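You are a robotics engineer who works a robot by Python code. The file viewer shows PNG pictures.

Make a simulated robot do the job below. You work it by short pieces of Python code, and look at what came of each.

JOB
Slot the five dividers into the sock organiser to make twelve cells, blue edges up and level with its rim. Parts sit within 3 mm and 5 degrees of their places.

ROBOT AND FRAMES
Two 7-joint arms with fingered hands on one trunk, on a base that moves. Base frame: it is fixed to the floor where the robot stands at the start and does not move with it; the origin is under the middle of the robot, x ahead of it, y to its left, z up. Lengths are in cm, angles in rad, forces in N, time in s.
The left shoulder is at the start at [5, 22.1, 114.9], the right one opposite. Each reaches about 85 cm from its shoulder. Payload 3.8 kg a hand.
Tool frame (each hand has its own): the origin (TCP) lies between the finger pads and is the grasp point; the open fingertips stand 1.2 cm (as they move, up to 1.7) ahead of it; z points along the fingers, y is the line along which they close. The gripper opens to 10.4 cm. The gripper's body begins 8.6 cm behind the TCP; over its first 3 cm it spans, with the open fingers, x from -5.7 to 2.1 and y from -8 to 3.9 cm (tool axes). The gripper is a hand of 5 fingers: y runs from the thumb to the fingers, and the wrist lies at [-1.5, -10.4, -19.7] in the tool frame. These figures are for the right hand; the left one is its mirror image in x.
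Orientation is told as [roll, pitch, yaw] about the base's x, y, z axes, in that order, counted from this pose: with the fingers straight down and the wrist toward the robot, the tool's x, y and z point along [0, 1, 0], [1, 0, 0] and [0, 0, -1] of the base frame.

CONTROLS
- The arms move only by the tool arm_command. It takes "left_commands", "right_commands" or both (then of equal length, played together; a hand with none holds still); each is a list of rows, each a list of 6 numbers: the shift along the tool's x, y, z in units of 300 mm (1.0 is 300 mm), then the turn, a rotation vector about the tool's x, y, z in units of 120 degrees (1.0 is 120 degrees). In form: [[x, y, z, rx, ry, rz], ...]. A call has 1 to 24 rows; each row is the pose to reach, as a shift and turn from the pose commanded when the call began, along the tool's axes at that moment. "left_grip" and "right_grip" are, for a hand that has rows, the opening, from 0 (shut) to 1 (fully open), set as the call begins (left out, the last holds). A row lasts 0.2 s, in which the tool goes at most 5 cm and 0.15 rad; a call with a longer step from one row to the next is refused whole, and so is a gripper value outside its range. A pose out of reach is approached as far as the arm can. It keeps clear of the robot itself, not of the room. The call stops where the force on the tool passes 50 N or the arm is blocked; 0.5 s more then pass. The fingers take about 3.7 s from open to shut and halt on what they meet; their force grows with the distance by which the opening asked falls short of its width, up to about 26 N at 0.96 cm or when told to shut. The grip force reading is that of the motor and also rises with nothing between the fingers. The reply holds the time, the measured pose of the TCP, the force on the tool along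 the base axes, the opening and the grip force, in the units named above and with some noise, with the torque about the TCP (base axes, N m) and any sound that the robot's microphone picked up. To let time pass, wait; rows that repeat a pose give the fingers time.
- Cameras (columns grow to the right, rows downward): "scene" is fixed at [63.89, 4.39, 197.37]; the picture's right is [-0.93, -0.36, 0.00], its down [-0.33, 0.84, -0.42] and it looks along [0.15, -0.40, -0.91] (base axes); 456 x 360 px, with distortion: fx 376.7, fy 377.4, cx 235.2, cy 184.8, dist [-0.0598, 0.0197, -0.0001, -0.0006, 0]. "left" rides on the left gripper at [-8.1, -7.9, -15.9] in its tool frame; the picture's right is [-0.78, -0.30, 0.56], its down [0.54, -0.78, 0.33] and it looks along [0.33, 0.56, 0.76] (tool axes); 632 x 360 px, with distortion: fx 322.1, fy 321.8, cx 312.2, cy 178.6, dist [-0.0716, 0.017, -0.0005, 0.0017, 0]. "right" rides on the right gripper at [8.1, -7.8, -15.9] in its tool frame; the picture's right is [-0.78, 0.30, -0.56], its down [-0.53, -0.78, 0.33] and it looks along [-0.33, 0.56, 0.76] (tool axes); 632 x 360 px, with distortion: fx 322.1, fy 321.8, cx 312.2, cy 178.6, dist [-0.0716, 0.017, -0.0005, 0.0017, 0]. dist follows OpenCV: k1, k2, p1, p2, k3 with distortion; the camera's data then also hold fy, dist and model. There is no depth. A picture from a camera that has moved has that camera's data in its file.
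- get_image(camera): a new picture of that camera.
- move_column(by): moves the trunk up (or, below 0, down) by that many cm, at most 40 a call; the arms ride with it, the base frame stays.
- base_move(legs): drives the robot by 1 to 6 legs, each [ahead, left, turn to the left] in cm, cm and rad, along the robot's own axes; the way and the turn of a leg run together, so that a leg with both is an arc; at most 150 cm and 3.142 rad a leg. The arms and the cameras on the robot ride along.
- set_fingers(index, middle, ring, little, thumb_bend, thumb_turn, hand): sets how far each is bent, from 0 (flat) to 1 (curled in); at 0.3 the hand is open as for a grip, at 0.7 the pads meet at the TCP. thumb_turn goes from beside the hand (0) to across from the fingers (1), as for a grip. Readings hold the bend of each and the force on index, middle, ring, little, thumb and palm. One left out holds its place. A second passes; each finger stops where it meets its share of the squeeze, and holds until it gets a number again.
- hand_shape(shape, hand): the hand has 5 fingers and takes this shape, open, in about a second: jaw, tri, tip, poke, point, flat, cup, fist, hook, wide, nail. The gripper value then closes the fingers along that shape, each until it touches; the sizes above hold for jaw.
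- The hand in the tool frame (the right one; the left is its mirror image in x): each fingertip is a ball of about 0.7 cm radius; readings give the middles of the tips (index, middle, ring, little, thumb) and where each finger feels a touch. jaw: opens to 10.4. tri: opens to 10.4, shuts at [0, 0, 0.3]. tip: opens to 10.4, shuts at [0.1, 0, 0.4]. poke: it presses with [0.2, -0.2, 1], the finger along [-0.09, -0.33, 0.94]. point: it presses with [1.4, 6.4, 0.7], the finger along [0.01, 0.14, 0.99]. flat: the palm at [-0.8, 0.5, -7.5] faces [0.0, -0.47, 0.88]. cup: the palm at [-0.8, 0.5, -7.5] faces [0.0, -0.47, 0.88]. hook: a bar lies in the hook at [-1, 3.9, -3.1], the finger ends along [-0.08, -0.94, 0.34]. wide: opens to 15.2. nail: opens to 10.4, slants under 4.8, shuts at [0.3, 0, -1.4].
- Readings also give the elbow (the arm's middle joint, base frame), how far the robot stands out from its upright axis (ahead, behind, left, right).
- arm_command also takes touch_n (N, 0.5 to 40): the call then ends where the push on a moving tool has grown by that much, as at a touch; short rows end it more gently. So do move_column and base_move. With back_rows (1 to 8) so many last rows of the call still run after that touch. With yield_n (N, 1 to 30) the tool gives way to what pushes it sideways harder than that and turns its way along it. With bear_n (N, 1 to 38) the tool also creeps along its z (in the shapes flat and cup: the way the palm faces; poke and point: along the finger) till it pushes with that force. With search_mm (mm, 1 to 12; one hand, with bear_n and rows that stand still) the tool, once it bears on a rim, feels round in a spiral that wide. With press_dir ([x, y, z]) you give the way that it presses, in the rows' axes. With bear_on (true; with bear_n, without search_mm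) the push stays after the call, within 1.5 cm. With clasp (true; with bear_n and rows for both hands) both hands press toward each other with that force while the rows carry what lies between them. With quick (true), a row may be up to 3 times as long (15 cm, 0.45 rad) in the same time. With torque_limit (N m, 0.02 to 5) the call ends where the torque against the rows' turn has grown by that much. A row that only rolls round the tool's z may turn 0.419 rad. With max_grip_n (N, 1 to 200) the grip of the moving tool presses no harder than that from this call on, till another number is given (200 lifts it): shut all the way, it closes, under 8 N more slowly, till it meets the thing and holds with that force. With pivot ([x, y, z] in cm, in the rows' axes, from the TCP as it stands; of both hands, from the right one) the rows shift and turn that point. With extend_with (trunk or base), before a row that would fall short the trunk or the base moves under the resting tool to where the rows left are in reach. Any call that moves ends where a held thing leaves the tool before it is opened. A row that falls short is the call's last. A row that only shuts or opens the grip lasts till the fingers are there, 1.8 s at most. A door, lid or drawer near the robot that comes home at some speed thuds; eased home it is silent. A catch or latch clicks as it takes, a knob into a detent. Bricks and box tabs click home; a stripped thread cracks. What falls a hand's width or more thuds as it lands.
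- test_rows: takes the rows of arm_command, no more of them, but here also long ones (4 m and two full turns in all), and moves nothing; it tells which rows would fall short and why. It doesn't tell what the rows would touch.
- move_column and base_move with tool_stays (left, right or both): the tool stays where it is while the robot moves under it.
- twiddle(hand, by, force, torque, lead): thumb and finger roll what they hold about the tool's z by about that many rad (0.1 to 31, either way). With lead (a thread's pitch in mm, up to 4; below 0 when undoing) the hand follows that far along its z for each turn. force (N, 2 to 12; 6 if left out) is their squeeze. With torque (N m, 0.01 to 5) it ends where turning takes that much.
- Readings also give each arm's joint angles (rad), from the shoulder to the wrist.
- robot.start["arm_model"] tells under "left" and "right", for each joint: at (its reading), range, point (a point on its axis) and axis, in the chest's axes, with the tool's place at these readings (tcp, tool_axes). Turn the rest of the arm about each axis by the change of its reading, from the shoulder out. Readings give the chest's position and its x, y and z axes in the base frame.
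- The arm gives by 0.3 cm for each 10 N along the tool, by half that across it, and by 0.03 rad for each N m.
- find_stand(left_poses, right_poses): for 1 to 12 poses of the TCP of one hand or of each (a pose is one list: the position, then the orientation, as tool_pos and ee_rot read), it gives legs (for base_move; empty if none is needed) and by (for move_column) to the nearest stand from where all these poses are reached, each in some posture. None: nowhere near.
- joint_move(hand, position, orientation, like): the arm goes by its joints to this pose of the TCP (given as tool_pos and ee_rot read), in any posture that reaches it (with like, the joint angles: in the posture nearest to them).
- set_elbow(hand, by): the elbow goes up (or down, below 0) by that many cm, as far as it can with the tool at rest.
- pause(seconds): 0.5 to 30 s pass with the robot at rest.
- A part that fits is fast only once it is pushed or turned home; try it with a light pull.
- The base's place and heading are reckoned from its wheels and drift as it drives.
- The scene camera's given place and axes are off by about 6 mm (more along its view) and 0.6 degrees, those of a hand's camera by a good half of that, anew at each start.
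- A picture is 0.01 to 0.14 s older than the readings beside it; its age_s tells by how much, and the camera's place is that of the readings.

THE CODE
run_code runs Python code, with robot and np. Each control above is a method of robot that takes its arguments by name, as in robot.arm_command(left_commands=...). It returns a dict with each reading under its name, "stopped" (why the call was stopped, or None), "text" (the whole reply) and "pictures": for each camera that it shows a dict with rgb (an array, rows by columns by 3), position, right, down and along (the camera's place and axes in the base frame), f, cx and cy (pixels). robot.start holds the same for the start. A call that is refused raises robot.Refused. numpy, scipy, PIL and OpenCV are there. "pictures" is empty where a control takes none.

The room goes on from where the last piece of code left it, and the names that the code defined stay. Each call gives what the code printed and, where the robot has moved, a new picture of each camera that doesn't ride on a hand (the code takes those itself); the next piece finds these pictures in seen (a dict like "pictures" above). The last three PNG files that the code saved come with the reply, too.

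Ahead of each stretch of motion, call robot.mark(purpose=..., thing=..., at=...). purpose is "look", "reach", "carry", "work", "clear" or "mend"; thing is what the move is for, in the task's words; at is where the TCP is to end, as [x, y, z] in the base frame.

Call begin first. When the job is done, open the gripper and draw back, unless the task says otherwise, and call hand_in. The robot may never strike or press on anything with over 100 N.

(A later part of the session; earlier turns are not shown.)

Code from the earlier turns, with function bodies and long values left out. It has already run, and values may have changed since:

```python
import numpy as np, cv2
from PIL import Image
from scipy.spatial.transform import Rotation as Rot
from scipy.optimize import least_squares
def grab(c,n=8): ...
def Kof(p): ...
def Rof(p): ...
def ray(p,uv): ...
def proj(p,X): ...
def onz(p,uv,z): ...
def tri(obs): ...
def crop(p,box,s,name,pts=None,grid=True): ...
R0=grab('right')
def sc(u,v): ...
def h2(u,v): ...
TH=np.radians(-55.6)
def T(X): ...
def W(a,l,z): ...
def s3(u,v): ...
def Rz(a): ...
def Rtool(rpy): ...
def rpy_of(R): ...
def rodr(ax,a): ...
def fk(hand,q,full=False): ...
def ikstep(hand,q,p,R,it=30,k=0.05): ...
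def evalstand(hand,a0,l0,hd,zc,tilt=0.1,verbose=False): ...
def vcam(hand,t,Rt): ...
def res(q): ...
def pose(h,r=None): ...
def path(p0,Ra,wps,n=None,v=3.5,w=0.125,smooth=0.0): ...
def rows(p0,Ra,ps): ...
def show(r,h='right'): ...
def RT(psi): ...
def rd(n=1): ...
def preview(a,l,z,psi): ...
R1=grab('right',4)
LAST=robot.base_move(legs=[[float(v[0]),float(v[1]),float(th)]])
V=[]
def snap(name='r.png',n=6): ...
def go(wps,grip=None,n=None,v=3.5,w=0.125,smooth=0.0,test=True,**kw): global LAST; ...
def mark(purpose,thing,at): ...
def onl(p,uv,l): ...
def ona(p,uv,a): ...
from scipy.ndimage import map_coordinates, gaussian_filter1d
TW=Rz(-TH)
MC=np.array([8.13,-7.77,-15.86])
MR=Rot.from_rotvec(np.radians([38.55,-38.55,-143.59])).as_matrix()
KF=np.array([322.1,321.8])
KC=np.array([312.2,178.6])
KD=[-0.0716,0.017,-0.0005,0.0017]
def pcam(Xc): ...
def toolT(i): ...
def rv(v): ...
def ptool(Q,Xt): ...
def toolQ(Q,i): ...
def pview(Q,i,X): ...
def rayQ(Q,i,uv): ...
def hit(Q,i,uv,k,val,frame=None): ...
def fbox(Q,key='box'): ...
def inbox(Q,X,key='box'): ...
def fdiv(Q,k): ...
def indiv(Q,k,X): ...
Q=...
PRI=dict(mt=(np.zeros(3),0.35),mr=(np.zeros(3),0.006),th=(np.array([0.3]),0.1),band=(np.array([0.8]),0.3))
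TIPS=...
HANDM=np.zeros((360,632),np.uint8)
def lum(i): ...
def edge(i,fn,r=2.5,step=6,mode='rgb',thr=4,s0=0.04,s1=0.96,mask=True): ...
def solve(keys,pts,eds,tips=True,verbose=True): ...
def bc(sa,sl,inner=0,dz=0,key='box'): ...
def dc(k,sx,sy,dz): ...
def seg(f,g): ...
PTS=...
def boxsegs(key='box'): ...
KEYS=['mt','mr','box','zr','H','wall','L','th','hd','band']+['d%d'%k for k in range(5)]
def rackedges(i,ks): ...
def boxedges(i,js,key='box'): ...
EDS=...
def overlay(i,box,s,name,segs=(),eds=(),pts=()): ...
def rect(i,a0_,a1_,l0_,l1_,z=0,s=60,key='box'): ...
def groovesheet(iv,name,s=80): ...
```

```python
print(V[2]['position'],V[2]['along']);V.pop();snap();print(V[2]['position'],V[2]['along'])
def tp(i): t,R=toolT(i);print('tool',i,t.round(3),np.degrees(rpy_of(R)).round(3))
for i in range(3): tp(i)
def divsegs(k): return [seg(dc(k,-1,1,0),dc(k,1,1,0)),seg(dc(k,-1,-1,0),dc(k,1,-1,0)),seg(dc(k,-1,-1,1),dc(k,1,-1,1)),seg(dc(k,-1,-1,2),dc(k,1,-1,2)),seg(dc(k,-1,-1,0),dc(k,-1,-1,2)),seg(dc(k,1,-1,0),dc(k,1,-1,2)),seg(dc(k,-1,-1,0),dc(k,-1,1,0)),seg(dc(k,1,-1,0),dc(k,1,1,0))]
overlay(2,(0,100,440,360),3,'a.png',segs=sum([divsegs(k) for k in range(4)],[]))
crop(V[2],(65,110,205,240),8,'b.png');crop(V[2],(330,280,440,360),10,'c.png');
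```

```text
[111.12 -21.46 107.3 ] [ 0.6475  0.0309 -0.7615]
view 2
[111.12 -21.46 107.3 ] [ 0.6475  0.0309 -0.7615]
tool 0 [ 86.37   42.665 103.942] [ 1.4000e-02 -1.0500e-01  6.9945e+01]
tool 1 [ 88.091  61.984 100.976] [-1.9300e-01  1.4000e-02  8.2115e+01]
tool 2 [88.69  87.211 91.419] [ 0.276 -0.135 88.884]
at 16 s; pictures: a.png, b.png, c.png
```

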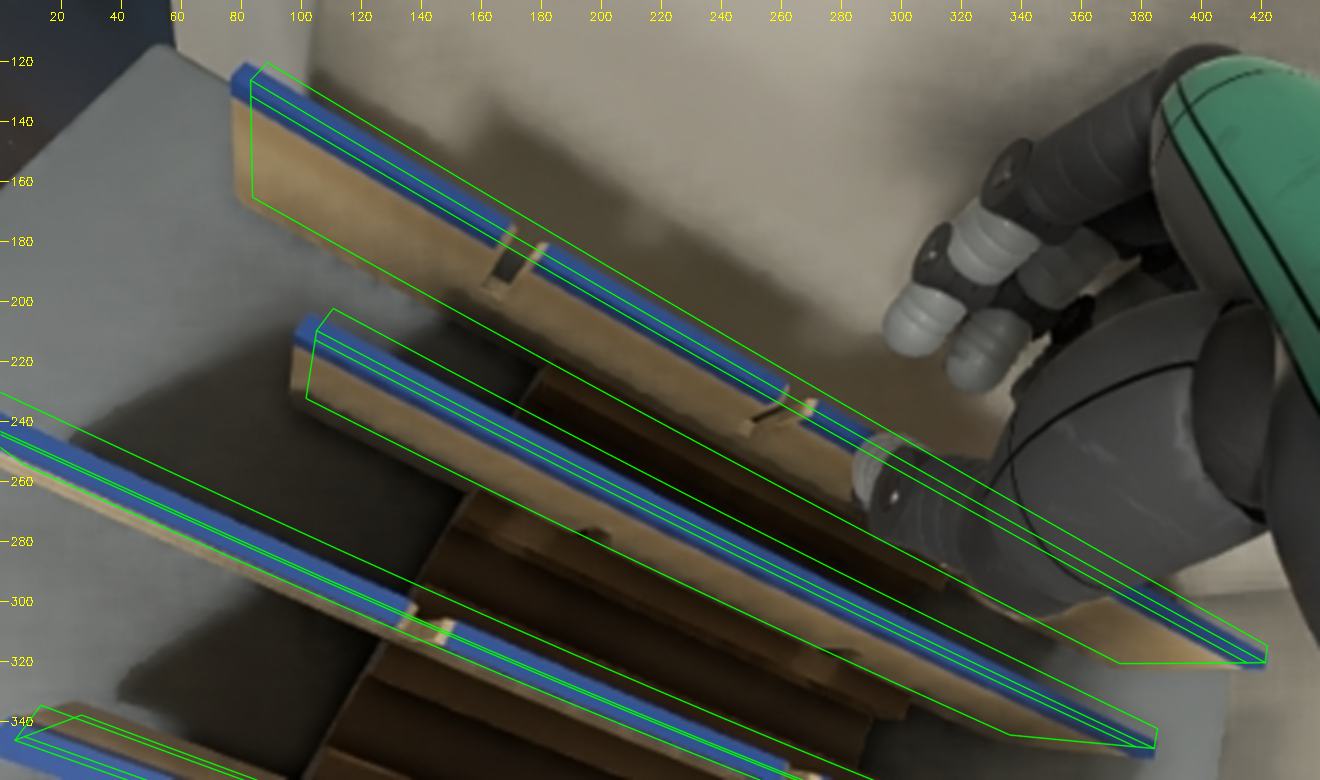

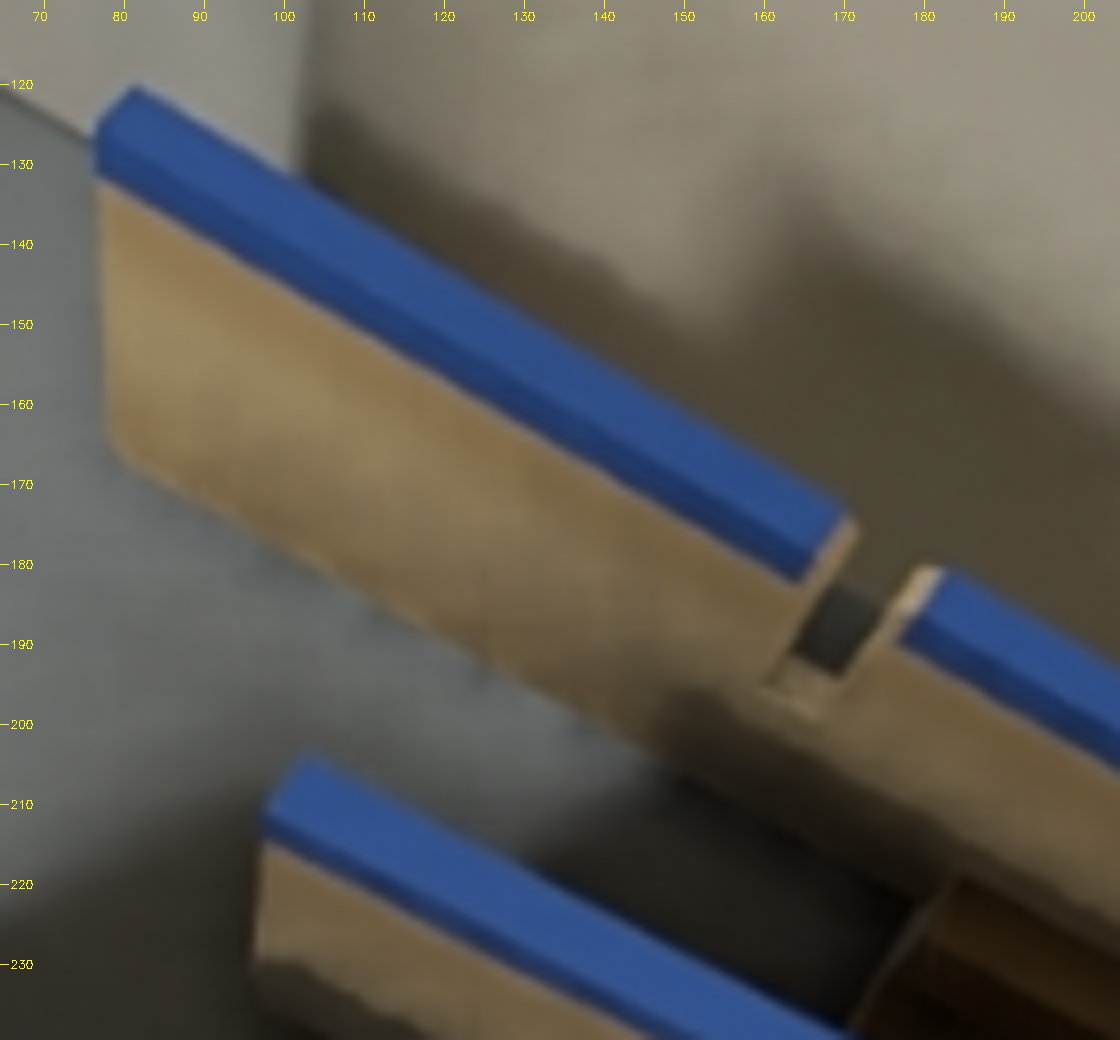

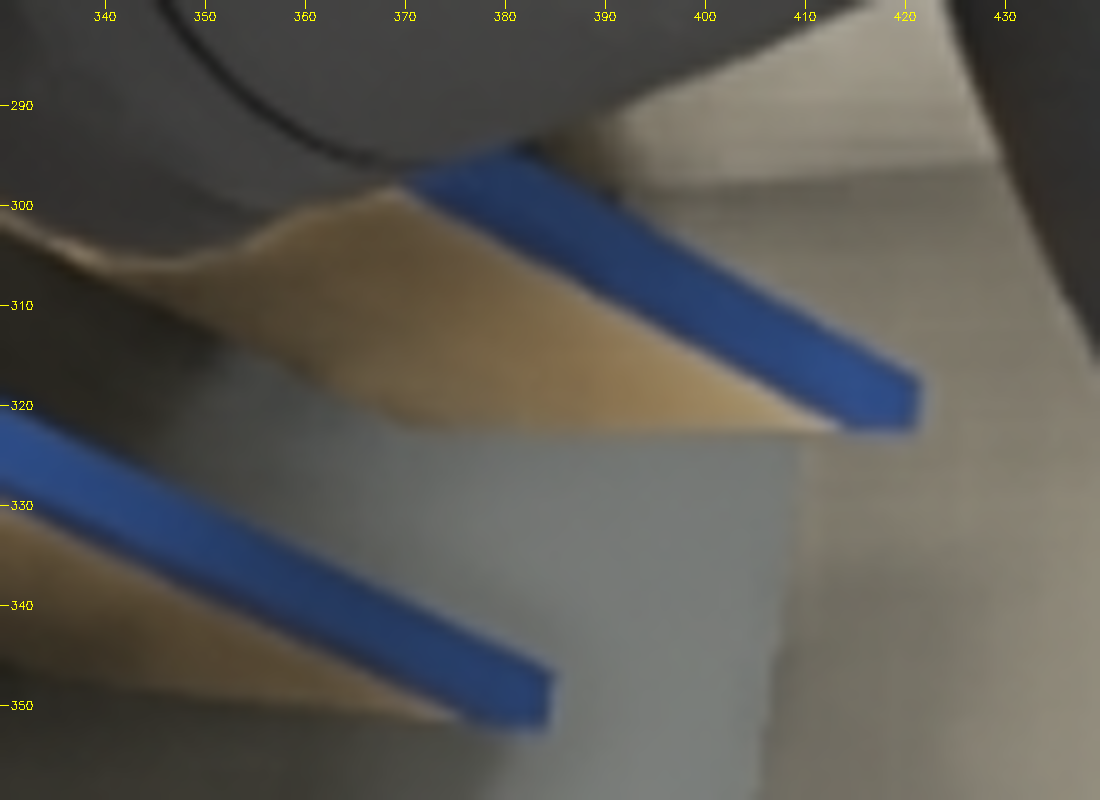

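```python
PTS+=[(2,dc(0,-1,1,0),(81.4,119.9),.5),(2,dc(0,-1,-1,0),(76.2,125.2),.5),(2,dc(0,-1,-1,1),(76.4,131),.5),(2,dc(0,-1,-1,2),(77.8,165.8),.6),(2,dc(0,1,1,0),(421.9,317),.5),(2,dc(0,1,-1,0),(421.3,322.7),.5),(2,dc(0,1,-1,1),(414,322.6),.8),(2,dc(0,1,-1,2),(369.7,322),1),
(2,dc(1,-1,1,0),(103,203.4),.5),(2,dc(1,-1,-1,1),(97.1,213.7),.5),(2,dc(1,1,1,0),(385.2,346.4),.5),(2,dc(1,1,-1,0),(384.3,352.7),.5)]
for i in range(3): Q['v%d'%i]=np.zeros(6)
solve(KEYS,PTS,EDS,verbose=False)
EDS=rackedges(0,range(5))+rackedges(1,range(5))+boxedges(0,[0,1,2,4,5,6,7])+boxedges(1,[0,1,2,4,5,6])+rackedges(2,range(3))
solve(KEYS,PTS,EDS)
solve(KEYS+['v0','v1','v2'],PTS,EDS)
```

```text
cost 71.0 n 827
  mt [-0.2026 -0.4113 -0.1823] +- [0.06  0.055 0.098]
  mr [-0.0004  0.0018 -0.0023] +- [0.001 0.001 0.001]
  box [ 8.46153e+01  5.43211e+01 -1.45000e-02] +- [0.071 0.055 0.001]
  zr [88.8863] +- [0.12]
  H [11.062  14.5978] +- [0.021 0.018]
  wall [1.1022] +- [0.007]
  L [13.7679 10.2869] +- [0.035 0.026]
  th [0.4368] +- [0.009]
  hd [5.8849] +- [0.068]
  band [0.6737] +- [0.016]
  d0 [ 8.86261e+01  8.69786e+01  8.88237e+01 -1.69000e-02] +- [0.059 0.063 0.103 0.001]
  d1 [ 8.85862e+01  8.35865e+01  8.88553e+01 -1.68000e-02] +- [0.06  0.061 0.102 0.001]
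  d2 [ 8.87321e+01  8.02268e+01  8.88302e+01 -1.65000e-02] +- [0.073 0.062 0.102 0.002]
  d3 [ 8.86940e+01  7.69270e+01  8.87399e+01 -1.64000e-02] +- [0.079 0.088 0.13  0.003]
  d4 [ 8.86536e+01  7.35075e+01  8.87681e+01 -1.65000e-02] +- [0.072 0.078 0.124 0.002]
cost 61.0 n 863
  mt [-0.2268 -0.4273 -0.1658] +- [0.062 0.062 0.102]
  mr [-0.0015  0.0023  0.001 ] +- [0.001 0.001 0.002]
  box [ 8.46253e+01  5.42898e+01 -1.07000e-02] +- [0.077 0.06  0.002]
  zr [88.9025] +- [0.129]
  H [11.0554 14.5755] +- [0.026 0.028]
  wall [1.1003] +- [0.007]
  L [13.8065 10.3068] +- [0.047 0.033]
  th [0.438] +- [0.009]
  hd [5.8803] +- [0.07]
  band [0.6741] +- [0.016]
  d0 [ 8.86941e+01  8.70049e+01  8.87551e+01 -1.31000e-02] +- [0.072 0.079 0.122 0.002]
  d1 [ 8.86539e+01  8.36015e+01  8.87975e+01 -1.32000e-02] +- [0.07  0.074 0.118 0.002]
  d2 [ 8.86787e+01  8.02410e+01  8.87774e+01 -1.18000e-02] +- [0.088 0.072 0.116 0.002]
  d3 [ 8.86339e+01  7.68876e+01  8.87438e+01 -1.21000e-02] +- [0.089 0.094 0.136 0.003]
  d4 [ 8.86122e+01  7.34766e+01  8.87680e+01 -1.20000e-02] +- [0.083 0.085 0.131 0.003]
  v0 [ 0.016   0.008  -0.0109  0.0005 -0.0007  0.    ] +- [0.027 0.029 0.027 0.001 0.001 0.001]
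  v1 [-0.0369 -0.0131  0.0165 -0.0006  0.0008  0.0003] +- [0.022 0.026 0.024 0.001 0.001 0.001]
  v2 [ 0.021   0.0051 -0.0056  0.0001 -0.0002 -0.0001] +- [0.028 0.029 0.029 0.001 0.001 0.001]
at 16 s; pictures: none, as the robot has not moved
```

```python
fr=toolQ(Q,2)
for x in (0.6,0.8,1.0,1.2): print('thumb joint',hit(Q,2,(298,264),0,x,fr).round(2))
for uv in [(290,276),(293,279),(305,283),(320,290),(335,303),(350,303),(283,263),(288,269)]: print('back',uv,[hit(Q,2,uv,0,x,fr).round(2) for x in (0,0.4)])
for x in (1.2,1.4,1.6): print('index joints',hit(Q,2,(310.4,184.2),0,x,fr).round(2),hit(Q,2,(335.3,157.5),0,x+.2,fr).round(2))
```

```text
thumb joint [ 0.6  -2.6  -1.47]
thumb joint [ 0.8  -2.75 -1.87]
thumb joint [ 1.   -2.91 -2.27]
thumb joint [ 1.2  -3.06 -2.66]
back (290, 276) [array([ 0.  , -2.82,  0.17]), array([ 0.4 , -3.09, -0.65])]
back (293, 279) [array([ 0.  , -3.04, -0.3 ]), array([ 0.4, -3.3, -1.1])]
back (305, 283) [array([ 0.  , -3.4 , -1.73]), array([ 0.4 , -3.64, -2.45])]
back (320, 290) [array([ 0.  , -3.88, -3.29]), array([ 0.4 , -4.1 , -3.94])]
back (335, 303) [array([ 0.  , -4.55, -4.71]), array([ 0.4 , -4.73, -5.28])]
back (350, 303) [array([ 0.  , -4.58, -5.69]), array([ 0.4 , -4.77, -6.22])]
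back (283, 263) [array([ 0.  , -1.79,  1.71]), array([ 0.4 , -2.12,  0.81])]
back (288, 269) [array([ 0.  , -2.32,  0.74]), array([ 0.4 , -2.62, -0.11])]
index joints [ 1.2   2.62 -0.63] [ 1.4   3.46 -3.06]
index joints [ 1.4   2.3  -1.09] [ 1.6   3.1  -3.46]
index joints [ 1.6   1.98 -1.55] [ 1.8   2.74 -3.86]
at 16 s; pictures: none, as the robot has not moved
```

```python
def cur():
    p=robot.get_image(camera='right')['pictures']['right'];Rt=TW@Rof(p).T@MR;return T(p['position'])-Rt@MC,Rt
def RP(psi,roll=0,pitch=0): return Rtool(np.radians([roll,pitch,psi]))
def go(wps,grip=None,n=None,v=3.5,w=0.125,smooth=0.0,test=True,hold=0,start=None,**kw):
    global LAST
    p0,Ra=start or cur();ps=path(p0,Ra,[(np.array(p,float),R) for p,R in wps],n,v,w,smooth);ps+=[ps[-1]]*hold;rw=rows(p0,Ra,ps)
    if test:
        t=robot.test_rows(right_commands=rw)['text']
        if not t.startswith('every row'): print(t);return None
    if grip is not None: kw['right_grip']=grip
    LAST=robot.arm_command(right_commands=rw,**kw);show(LAST);t,R=cur();print('   cam-tool',t.round(2),np.degrees(rpy_of(R)).round(2));return LAST
def grip(g,n=2,**kw):
    global LAST
    LAST=robot.arm_command(right_commands=[[0]*6]*n,right_grip=g,**kw);show(LAST);print('   tips',LAST['right_fingertips']);t,R=cur();print('   cam-tool',t.round(2),np.degrees(rpy_of(R)).round(2))
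go([([88.7,87.05,90.0],RP(89.15)),([88.7,87.05,87.6],RP(89.15))],grip=0.125,v=0.8,touch_n=4);snap();print(LAST['text'])
```

```text
stop None | T [88.74 87.14 87.65] rpy [-0.11 -0.23 89.46] F [-0.1 -0.1 -0.2] M [-0.02  0.    0.02] w 1.25 gf 0.1 ff [0.  0.  0.  0.  0.1 0. ]
   q [ 1.21  0.18 -0.86  1.06  1.02 -1.15 -0.31] elbow [ 78.5  46.1 102.4] {}
   cam-tool [88.7  86.95 87.53] [-0.21 -0.14 89.33]
view 3
clock: 17.8
left_tool_pos: [96.7, -3.13, 74.07]
left_ee_rot: [-0.001, 0.002, -0.556]
left_wrist_force: [-0.8, 0.4, -0.4]
left_ft_torque: [0.01, -0.01, 0.02]
left_gripper_width: 10.33
left_gripper_force: 0.0
left_shape: jaw
left_bend: [0.3, 0.3, 0.3, 0.3, 0.3, 0.97]
left_finger forces: [0.1, 0.0, 0.1, 0.0, 0.0, 0.0]
left_fingertips: [[-0.58, 5.82, 0.36], [1.1, 5.94, 0.42], [2.75, 5.99, -0.05], [4.33, 5.69, -1.9], [0.01, -5.88, 0.24]]
left_joint angles: [-0.363, 0.209, -0.246, 2.361, 0.01, -1.183, 0.084]
left_elbow: [62.34, 22.98, 88.26]
right_tool_pos: [122.03, -23.99, 87.65]
right_ee_rot: [-0.002, -0.004, 0.591]
right_wrist_force: [-0.1, 0.0, -0.2]
right_ft_torque: [-0.01, 0.02, 0.02]
right_gripper_width: 1.25
right_gripper_force: 0.1
right_shape: jaw
right_bend: [0.65, 0.65, 0.65, 0.65, 0.65, 1.0]
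right_finger forces: [0.0, 0.0, 0.0, 0.0, 0.1, 0.0]
right_fingertips: [[0.61, 1.33, 0.36], [-1.08, 1.42, 0.46], [-2.72, 1.43, 0.04], [-4.12, 1.58, -1.18], [-0.01, -1.38, 0.35]]
right_joint angles: [1.206, 0.183, -0.864, 1.058, 1.016, -1.154, -0.309]
right_elbow: [82.4, -38.67, 102.35]
right joints allow a turn about the tool's z of: [1.92, -0.524]
trunk travel left (down, up): [-22.7, 22.9]
robot x, y, heading: [60.46, -5.22, -0.306]
stands out: [71.4, 38.6, 33.3, 35.6]
chest position: [61.15, -5.56, 115.46]
chest axes: [[0.9439, -0.3, -0.1384], [0.3029, 0.953, 0.0], [0.1319, -0.0419, 0.9904]]
at 18 s; pictures: scene, r.png
```

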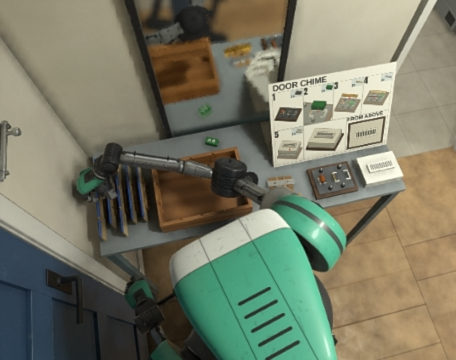

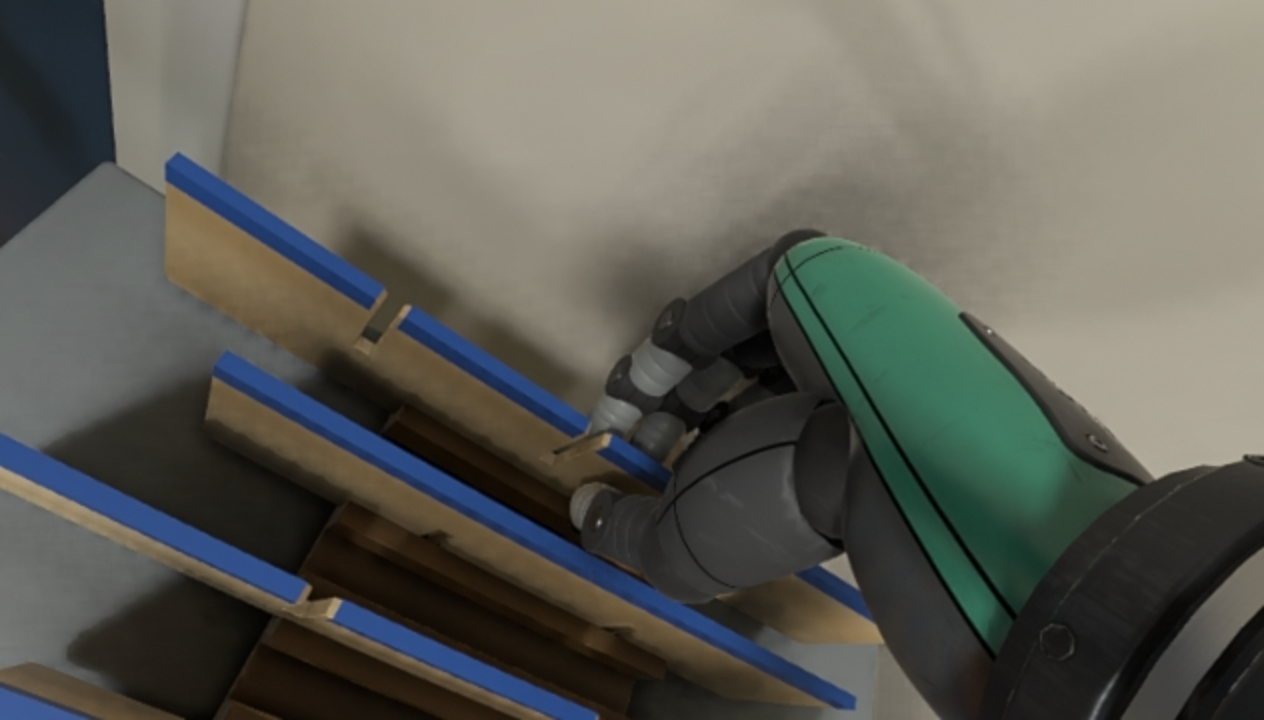

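```python
grip(0.0,n=3);snap();print(LAST['text'])
```

```text
stop None | T [88.73 87.13 87.66] rpy [-2.900e-01 -6.000e-02  8.975e+01] F [ 1.2 -0.6  0.9] M [-0.01 -0.04  0.24] w 0.0 gf 25.5 ff [11.9  5.8  4.   3.6 25.2  0.1]
   q [ 1.21  0.18 -0.86  1.06  1.02 -1.16 -0.32] elbow [ 78.5  46.1 102.4] {}
   tips [[0.57, 0.48, 0.43], [-1.01, 0.53, 0.23], [-2.87, 0.49, 0.09], [-4.28, 0.45, -1.07], [0.07, -0.82, 0.3]]
   cam-tool [88.77 87.01 87.53] [-4.000e-01 -2.000e-02  8.979e+01]
view 4
clock: 19.4
left_tool_pos: [96.7, -3.13, 74.07]
left_ee_rot: [-0.001, 0.002, -0.556]
left_wrist_force: [-0.1, 0.8, 0.8]
left_mean force: [-0.05, -0.13, 0.01]
left_ft_torque: [-0.01, -0.02, 0.01]
left_gripper_width: 10.33
left_gripper_force: 0.1
left_shape: jaw
left_bend: [0.3, 0.3, 0.3, 0.3, 0.3, 0.97]
left_finger forces: [0.1, 0.0, 0.1, 0.0, 0.0, 0.0]
left_fingertips: [[-0.58, 5.82, 0.36], [1.1, 5.94, 0.42], [2.75, 5.99, -0.05], [4.33, 5.69, -1.9], [0.01, -5.88, 0.24]]
left_joint angles: [-0.363, 0.209, -0.246, 2.361, 0.01, -1.183, 0.084]
left_elbow: [62.34, 22.98, 88.26]
right_tool_pos: [122.02, -23.99, 87.66]
right_ee_rot: [-0.005, -0.001, 0.596]
right_wrist_force: [0.2, -1.3, 0.9]
right_mean force: [0.1, -0.4, 0.13]
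right_ft_torque: [-0.04, -0.01, 0.24]
right_gripper_width: 0.0
right_gripper_force: 25.5
right_shape: jaw
right_bend: [0.7, 0.71, 0.7, 0.71, 0.7, 1.0]
right_finger forces: [11.9, 5.8, 4.0, 3.6, 25.2, 0.1]
right_fingertips: [[0.57, 0.48, 0.43], [-1.01, 0.53, 0.23], [-2.87, 0.49, 0.09], [-4.28, 0.45, -1.07], [0.07, -0.82, 0.3]]
right_touch: [[0.69, 0.13, 0.41], [-1.01, 0.01, 0.22], [-2.76, 0.01, 0.02], [-4.34, -0.12, -1.06], [-0.05, -0.32, 0.29]]
right_joint angles: [1.208, 0.183, -0.864, 1.056, 1.019, -1.155, -0.318]
right_elbow: [82.4, -38.67, 102.35]
right joints allow a turn about the tool's z of: [1.92, -0.524]
trunk travel left (down, up): [-22.7, 22.9]
robot x, y, heading: [60.46, -5.22, -0.306]
stands out: [71.0, 38.6, 33.3, 35.6]
chest position: [61.16, -5.57, 115.46]
chest axes: [[0.9438, -0.3, -0.1384], [0.3029, 0.953, 0.0], [0.1319, -0.0419, 0.9904]]
at 19 s; pictures: scene, r.png
```

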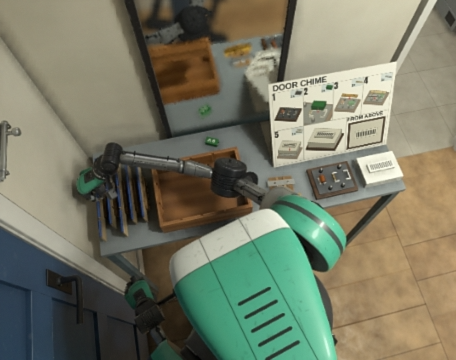

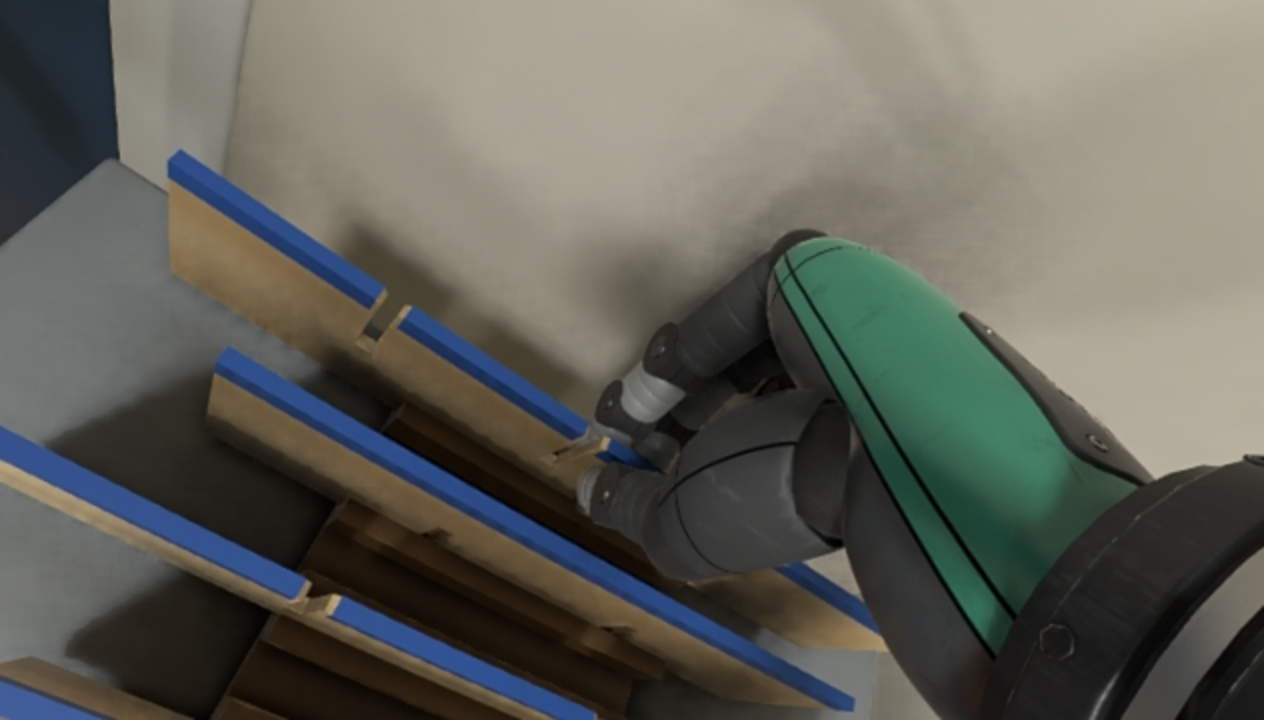

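```python
LAST=robot.set_fingers(ring=0.65,little=0.65,hand='right');show(LAST)
print({k:LAST.get(k) for k in ['right_shape','right_bend','right_fingertips','right_touch']});snap();tp(5)
```

```text
stop None | T [88.68 87.32 87.64] rpy [-0.34 -0.23 89.46] F [-0.   1.4 -0.1] M [ 0.03 -0.03  0.05] w 0.0 gf 23.5 ff [15.   8.5  0.   0.1 23.   0. ]
   q [ 1.21  0.18 -0.86  1.06  1.02 -1.15 -0.31] elbow [ 78.5  46.1 102.4] {}
{'right_shape': 'fingers', 'right_bend': [0.69, 0.7, 0.66, 0.64, 0.7, 1.0], 'right_fingertips': [[0.55, 0.57, 0.51], [-1.16, 0.68, 0.47], [-2.85, 1.27, 0.06], [-4.54, 1.38, -0.99], [-0.1, -0.54, 0.18]], 'right_touch': [[0.53, 0.12, 0.42], [-1.05, 0.16, 0.49], None, None, [-0.13, -0.21, 0.26]]}
view 5
tool 5 [88.694 87.107 87.654] [-0.304 -0.221 89.291]
at 20 s; pictures: scene, r.png
```

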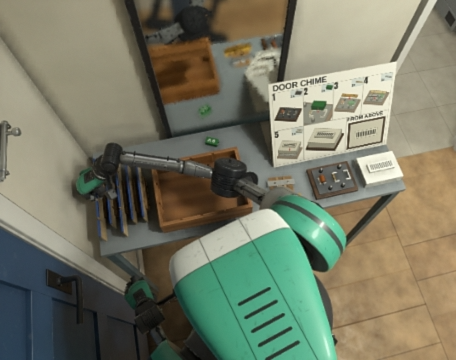

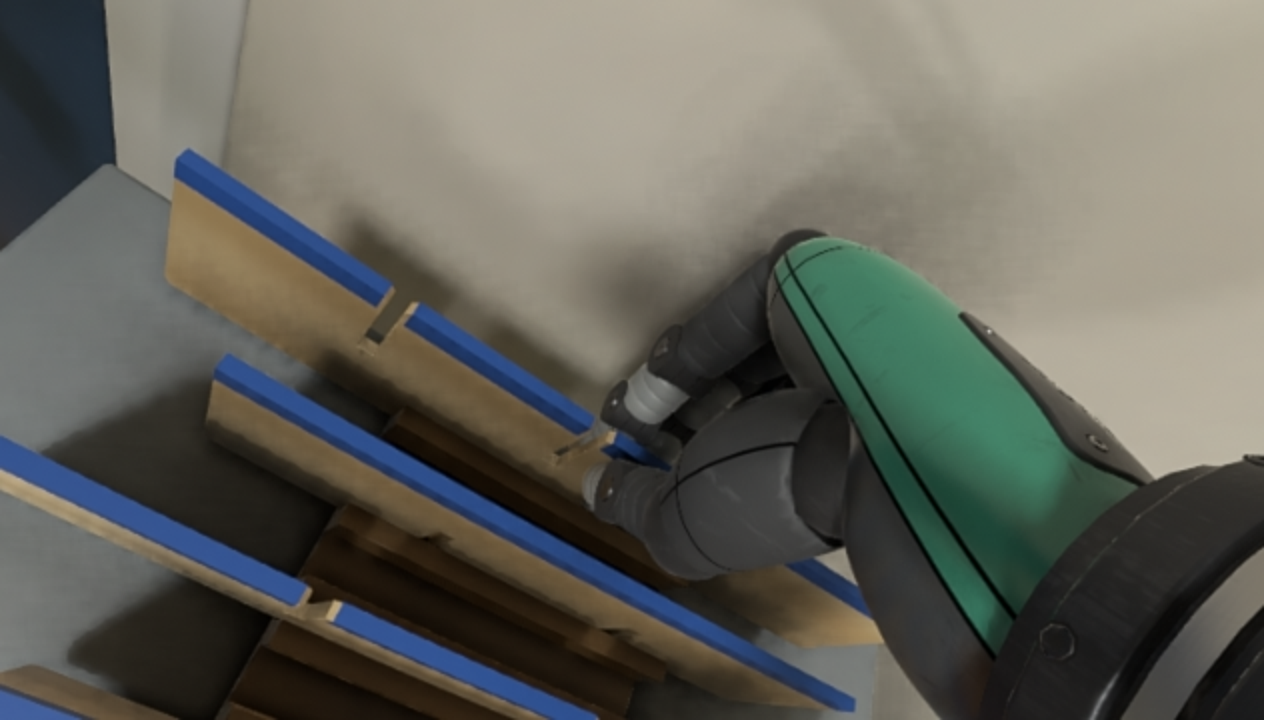

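```python
mark('carry','first long divider',W(88.05,54.3,87.6))
go([([88.7,87.05,91],RP(89.3)),([88.7,86.9,95.5],RP(89.3))],v=1.2);snap();print({k:LAST.get(k) for k in ['right_shape','right_bend','right_fingertips','right_touch']})
```

```text
stop None | T [88.78 87.08 95.21] rpy [ 0.29  0.23 89.35] F [ 0.6  0.7 -0.7] M [0.01 0.02 0.  ] w 0.0 gf 23.0 ff [15.1  8.   0.1  0.  23.   0. ]
   q [ 1.33  0.19 -0.85  1.08  1.07 -1.28 -0.25] elbow [ 79.6  46.7 106. ] {}
   cam-tool [88.82 86.9  95.23] [ 0.3   0.19 89.4 ]
view 6
{'right_shape': 'fingers', 'right_bend': [0.69, 0.7, 0.66, 0.65, 0.7, 1.0], 'right_fingertips': [[0.55, 0.57, 0.51], [-1.2, 0.72, 0.37], [-2.85, 1.27, 0.06], [-4.54, 1.38, -0.99], [-0.1, -0.54, 0.18]], 'right_touch': [[0.41, 0.32, 0.43], [-1.09, 0.23, 0.32], None, None, [-0.1, -0.1, 0.31]]}
at 22 s; pictures: scene, r.png
```

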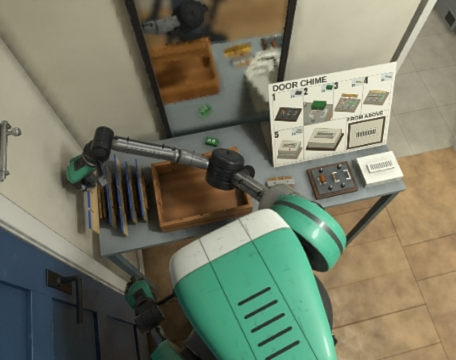

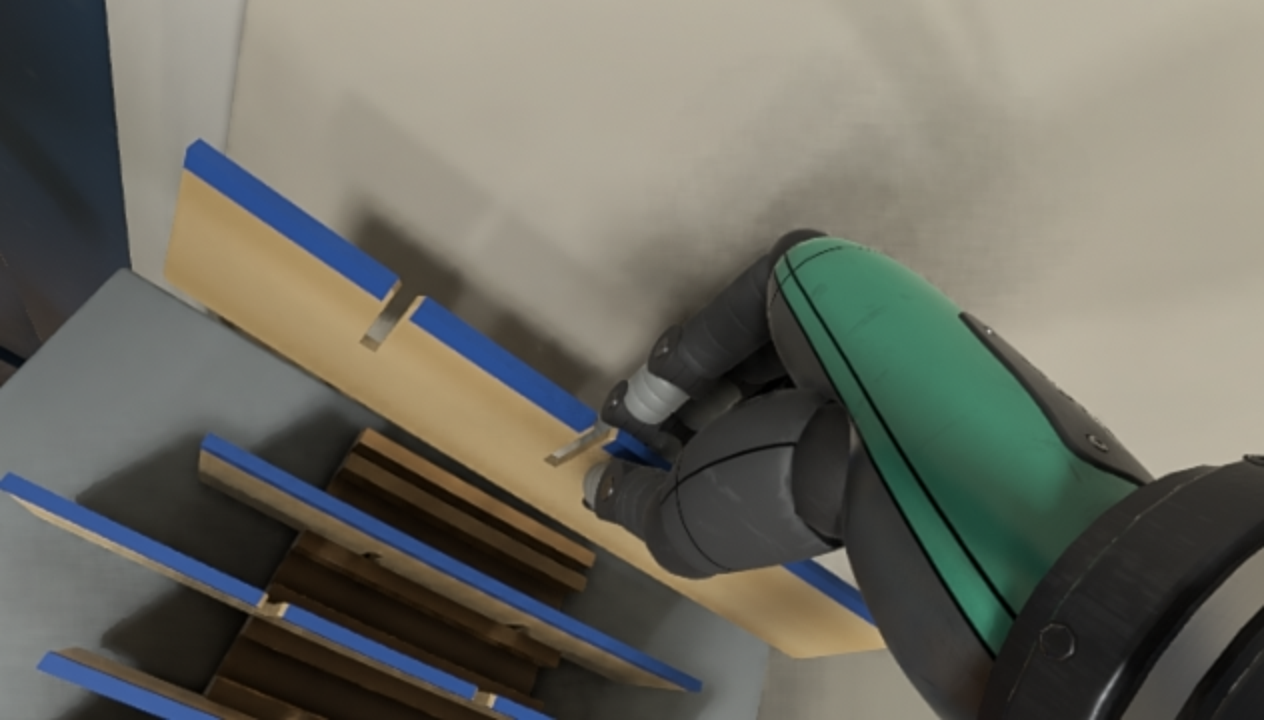

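```python
D0=np.diag([-1.,1,-1])
def fh(q,key='h'): return q[key][:3],rv(q[key][3:])@D0
def hloc(q,long,sx,sy,dz): return np.array([sx*q['L'][0 if long else 1],sy*(q['th'][0]/2 if dz<2 else 0.2),{0:0,1:-q['band'][0],2:-q['hd'][0],3:-q['band'][0]}[dz]])
def hc(i,long,sx,sy,dz,key='h'):
    def f(q):
        t,R=fh(q,key);tt,Rt=toolQ(q,i);return tt+Rt@(t+R@hloc(q,long,sx,sy,dz))
    return f
def hsegs(i,long,key='h'):
    c=lambda *a:hc(i,long,*a,key=key)
    return [seg(c(-1,1,0),c(1,1,0)),seg(c(-1,-1,1),c(1,-1,1)),seg(c(-1,-1,2),c(1,-1,2)),seg(c(-1,-1,3),c(-1,-1,2)),seg(c(1,-1,3),c(1,-1,2))]
HANDM=np.zeros((360,632),np.uint8)
cv2.fillPoly(HANDM,[(np.array([(560,500),(578,410),(610,345),(660,285),(760,235),(800,218),(900,242),(1000,318),(1150,465),(1264,440),(1264,720),(935,720),(868,645),(835,566),(740,590),(690,598),(630,575),(565,545)])/2).astype(np.int32)],1)
def hedges(i,long,key='h',r=2.5): return [(i,fn,edge(i,fn,r=r,step=8 if j<3 else 4,s0=.02 if j<3 else .1,s1=.98 if j<3 else .9),.5) for j,fn in enumerate(hsegs(i,long,key))]
def fithand(i,long,key='h',rs=(6,3,2)):
    for r in rs: E=hedges(i,long,key,r);solve([key],[],E,verbose=r==rs[-1])
    print('  deg',np.degrees(Q[key][3:]).round(2),[len(e[2]) for e in E]);return E
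Q['h']=np.array([0,0.2,-1.2,0.1,0,0])
solve(['h'],[(6,hc(6,1,-1,1,0),h2(199,138),1),(6,hc(6,1,-1,-1,2),h2(163,276),1),(6,hc(6,1,1,-1,2),h2(792,657),1)],[])
E=fithand(6,1)
overlay(6,(60,50,460,350),3,'a.png',segs=hsegs(6,1),eds=E)
Q['h3']=np.array([0,0,-1.2,0,0,0.]);E3=fithand(3,1,'h3')
```

```text
cost 0.0 n 12
  h [ 0.0167  0.5657 -0.6618  0.1407  0.0047  0.0285] +- [0.335 0.339 0.344 0.041 0.03  0.015]
cost 3.1 n 107
  h [-0.2777  0.3151 -1.055   0.1297  0.0245  0.0156] +- [0.044 0.03  0.045 0.003 0.004 0.002]
  deg [7.43 1.4  0.9 ] [21, 27, 34, 11, 8]
cost 37.5 n 95
  h3 [-0.0031  0.1512 -0.8797  0.0275 -0.0033  0.0062] +- [0.073 0.043 0.076 0.004 0.006 0.003]
  deg [ 1.58 -0.19  0.35] [23, 27, 23, 9, 7]
at 22 s; pictures: a.png
```

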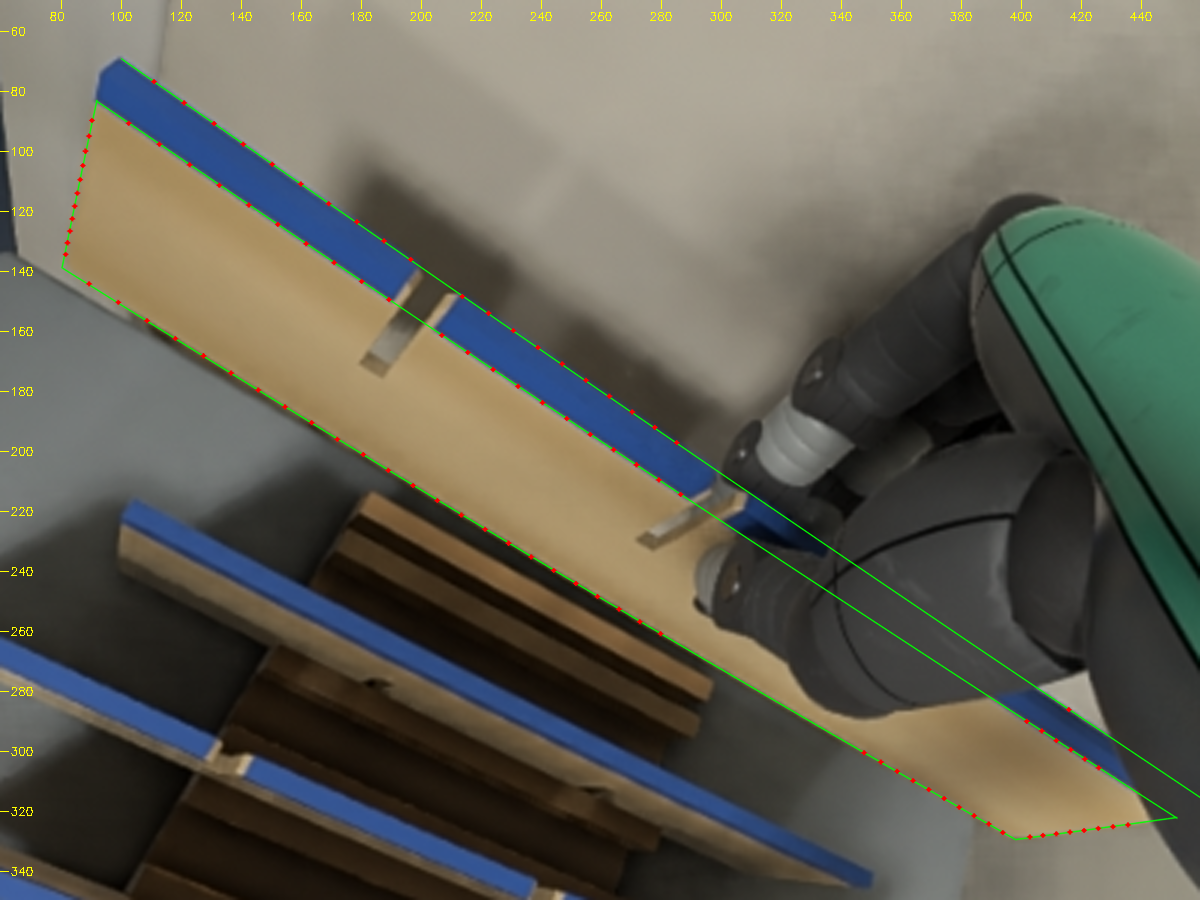

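```python
def camT(i):
    p=V[i];Rt=TW@Rof(p).T@MR;return T(p['position'])-Rt@MC,Rt
def orth(R): u,s,vt=np.linalg.svd(R);return u@vt
def fkT(r,dq=np.zeros(7)):
    t,Rt=fk('right',np.array(r['right_joint angles'])+dq);Rc=orth(np.array(r['chest axes']).T)
    return T(Rc@t+np.array(r['chest position'])),orth(TW@Rc@Rt)
def rdT(r): t,R=pose('right',r);return T(t),TW@R
def dif(a,b): return np.r_[a[0]-b[0],np.degrees(Rot.from_matrix(a[1]@b[1].T).as_rotvec())]
np.set_printoptions(suppress=True,linewidth=160)
for i,p in enumerate(V):
    f=fkT(p['rd']);print(i,dif(camT(i),f).round(2),dif(rdT(p['rd']),f).round(2),(T(p['position'])-f[0]-f[1]@MC).round(2))
overlay(3,(60,50,460,360),3,'a.png',segs=hsegs(3,1,'h3'),eds=E3);
```

```text
0 [ 0.01 -0.05 -0.04 -0.04 -0.04 -0.07] [-0.06 -0.06 -0.06 -0.07  0.02 -0.09] [-0.   -0.03 -0.04]
1 [-0.06  0.05 -0.1   0.04 -0.03  0.04] [ 0.03  0.04 -0.06 -0.06  0.01  0.05] [-0.06  0.04 -0.1 ]
2 [-0.27 -0.11  0.05 -0.05 -0.02 -0.09] [-0.04 -0.07  0.01  0.05  0.1   0.09] [-0.28 -0.09  0.06]
3 [-0.14 -0.15 -0.11 -0.02  0.04 -0.16] [-0.1   0.03  0.01  0.07  0.13 -0.03] [-0.15 -0.12 -0.1 ]
4 [-0.14 -0.08 -0.17 -0.13  0.04 -0.07] [-0.18  0.03 -0.04 -0.09  0.15 -0.11] [-0.14 -0.04 -0.14]
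5 [-0.12 -0.07 -0.03 -0.07  0.   -0.23] [-0.13  0.15 -0.05 -0.07 -0.04 -0.05] [-0.15 -0.01 -0.02]
6 [-0.07 -0.14 -0.02  0.01  0.04 -0.06] [-0.11  0.04 -0.04 -0.03  0.03 -0.11] [-0.07 -0.13 -0.02]
at 22 s; pictures: a.png
```

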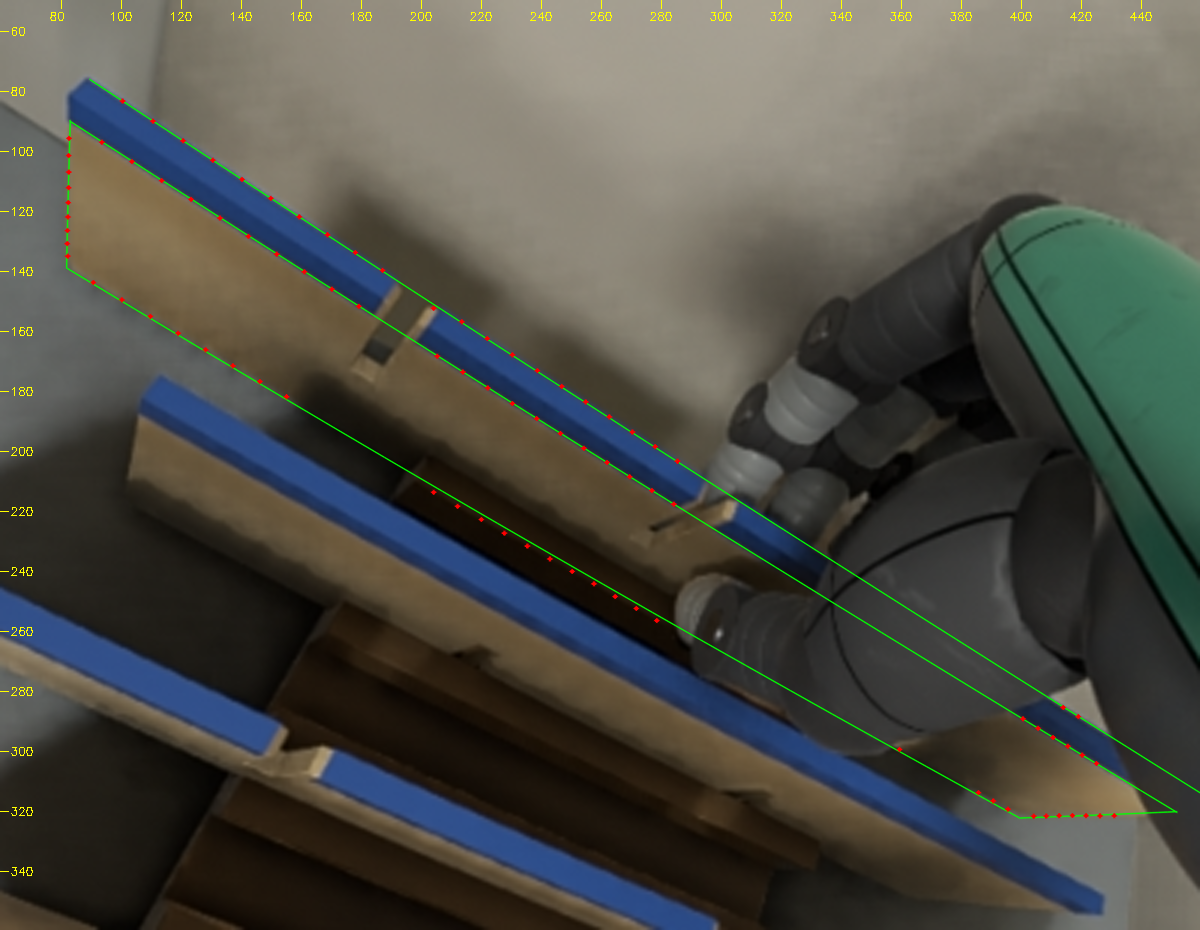

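```python
def toolT(i):
    if 'fk' not in V[i]: V[i]['fk']=fkT(V[i]['rd'])
    return V[i]['fk']
def cur(): return fkT(LAST)
def fdiv(q,k): d=q['d%d'%k];return np.array([d[0],d[1],q['zd'][0]]),Rz(d[2])@rv([d[3],0,0])
for k in range(5): d=Q['d%d'%k];Q['d%d'%k]=np.array([d[0],d[1],d[3],0.])
Q['zd']=np.array([88.8])
def dc(k,sx,sy,dz): return lambda q:indiv(q,k,hloc(q,k in(0,2),sx,sy,dz))
for i in range(len(V)): Q['v%d'%i]=np.zeros(6)
def part(fn,s0,s1):
    def f(q): A,B=fn(q);return A+(B-A)*s0,A+(B-A)*s1
    return f
def endedges(i,k,which):
    fs=dict(n=seg(dc(k,-1,-1,3),dc(k,-1,-1,2)),f=seg(dc(k,1,-1,3),dc(k,1,-1,2)),b=part(seg(dc(k,-1,-1,2),dc(k,1,-1,2)),0,.14),c=part(seg(dc(k,-1,-1,2),dc(k,1,-1,2)),.92,1))
    return [(i,fs[w],edge(i,fs[w],step=4,s0=.1,s1=.9,r=2.5),.5) for w in which]
KEYS=['mt','mr','box','zr','zd','H','wall','L','th','hd','band']+['d%d'%k for k in range(5)]
PT2=[(i,f,uv,s*2) for i,f,uv,s in PTS]
solve(KEYS,PT2,EDS,verbose=False)
for it in range(2):
    EDS=rackedges(0,range(5))+rackedges(1,range(5))+boxedges(0,[0,1,2,4,5,6,7])+boxedges(1,[0,1,2,4,5,6])+rackedges(2,range(2))+rackedges(3,range(2))+rackedges(6,[1])
    EDS+=endedges(2,0,'nfbc')+endedges(3,0,'nfbc')+endedges(2,1,'n')+endedges(3,1,'n')+endedges(6,1,'n')+endedges(1,0,'nb')+endedges(1,2,'nb')+endedges(1,4,'nb')
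    EH=hedges(6,1,'h',2)
    solve(KEYS+['h','v0','v1','v2','v3','v6'],PT2,EDS+EH,verbose=it==1)
print(np.degrees(Q['h'][3:]))
```

```text
cost 69.5 n 1262
  mt [-0.1296 -0.3956 -0.1157] +- [0.061 0.061 0.1  ]
  mr [ 0.0013 -0.0026 -0.002 ] +- [0.001 0.001 0.002]
  box [84.701  54.331  -0.0153] +- [0.076 0.058 0.001]
  zr [88.9723] +- [0.124]
  zd [88.7963] +- [0.118]
  H [11.0547 14.5588] +- [0.025 0.025]
  wall [1.0976] +- [0.007]
  L [13.7404 10.2934] +- [0.051 0.044]
  th [0.4394] +- [0.01]
  hd [5.9442] +- [0.048]
  band [0.6711] +- [0.016]
  d0 [88.9162 87.092  -0.0155  0.0006] +- [0.073 0.073 0.002 0.004]
  d1 [88.8802 83.7095 -0.0158  0.0047] +- [0.073 0.068 0.002 0.011]
  d2 [88.8071 80.3199 -0.0143  0.0009] +- [0.081 0.069 0.003 0.01 ]
  d3 [88.8235 76.9566 -0.0153 -0.0992] +- [0.123 0.075 0.003 0.11 ]
  d4 [88.7516 73.5292 -0.015  -0.0066] +- [0.081 0.065 0.003 0.008]
  h [-0.2483  0.2595 -1.1469  0.1181  0.0219  0.0213] +- [0.091 0.08  0.127 0.006 0.005 0.003]
  v0 [ 0.0135 -0.0088 -0.0095 -0.0002 -0.0003 -0.0004] +- [0.027 0.028 0.027 0.001 0.001 0.001]
  v1 [-0.023   0.0155  0.0127  0.0004  0.0005  0.0006] +- [0.021 0.025 0.024 0.001 0.001 0.001]
  v2 [-0.0039 -0.0011  0.0142 -0.     -0.0001  0.0005] +- [0.02  0.018 0.025 0.001 0.001 0.001]
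  v3 [-0.0051  0.0061 -0.0126 -0.0001  0.0001 -0.0005] +- [0.02  0.019 0.024 0.001 0.001 0.001]
  v6 [ 0.0186 -0.0117 -0.0049 -0.     -0.0002 -0.0002] +- [0.023 0.019 0.029 0.001 0.001 0.001]
[6.76936585 1.251918   1.22156871]
at 22 s; pictures: none, as the robot has not moved
```

```python
def target(a,l,yaw,gap,key='h',bkey='box',pitch=0):
    # tool pose putting the held divider's bottom edge `gap` above the rim at box coords (a,l)
    tb,Rb=fbox(Q,bkey);Rd=Rb@Rz(np.radians(yaw))@rv([0,np.radians(pitch),0]);td=tb+Rb@np.array([a,l,gap])+Rd@np.array([0,0,Q['hd'][0]])
    t,R=fh(Q,key);Rt=Rd@R.T;return td-Rt@t,Rt
def report(i,long,key='h',bkey='box'):
    tb,Rb=fbox(Q,bkey);t,R=fh(Q,key);tt,Rt=toolQ(Q,i) if i is not None else cur();Lh=Q['L'][0 if long else 1]
    for nm,X in [('near bottom',[-Lh,0,-Q['hd'][0]]),('far bottom',[Lh,0,-Q['hd'][0]]),('near top',[-Lh,0,0]),('far top',[Lh,0,0])]: print('  ',nm,(Rb.T@(tt+Rt@(t+R@X)-tb)).round(2))
Q['ga']=np.array([-3.42,3.42])
tg=target(3.42,0,-90,0.9);print(tg[0],np.degrees(rpy_of(tg[1])))
r=go([([88.7,80,95.8],RP(75)),tg],smooth=0.8)
if r: snap();report(len(V)-1,1)
```

```text
[87.99687482 54.49929106 94.64165173] [-1.33023919 -6.75488601  0.42373767]
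stop None | T [88.05 54.41 94.68] rpy [-1.15 -6.88  0.54] F [ 0.2 -0.2 -0.5] M [0.   0.06 0.03] w 0.0 gf 22.6 ff [15.2  7.9  0.   0.  23.1  0. ]
   q [ 0.87  0.98 -0.77  2.39  0.48 -2.01  1.49] elbow [ 80.5  22.3 102.9] {}
   cam-tool [88.06 54.39 94.86] [-1.22 -6.97  0.53]
view 7
   near bottom [ 3.47 13.64  1.15]
   far bottom [  3.53 -13.84   1.09]
   near top [ 3.45 13.63  7.09]
   far top [  3.51 -13.85   7.04]
at 26 s; pictures: scene, r.png
```

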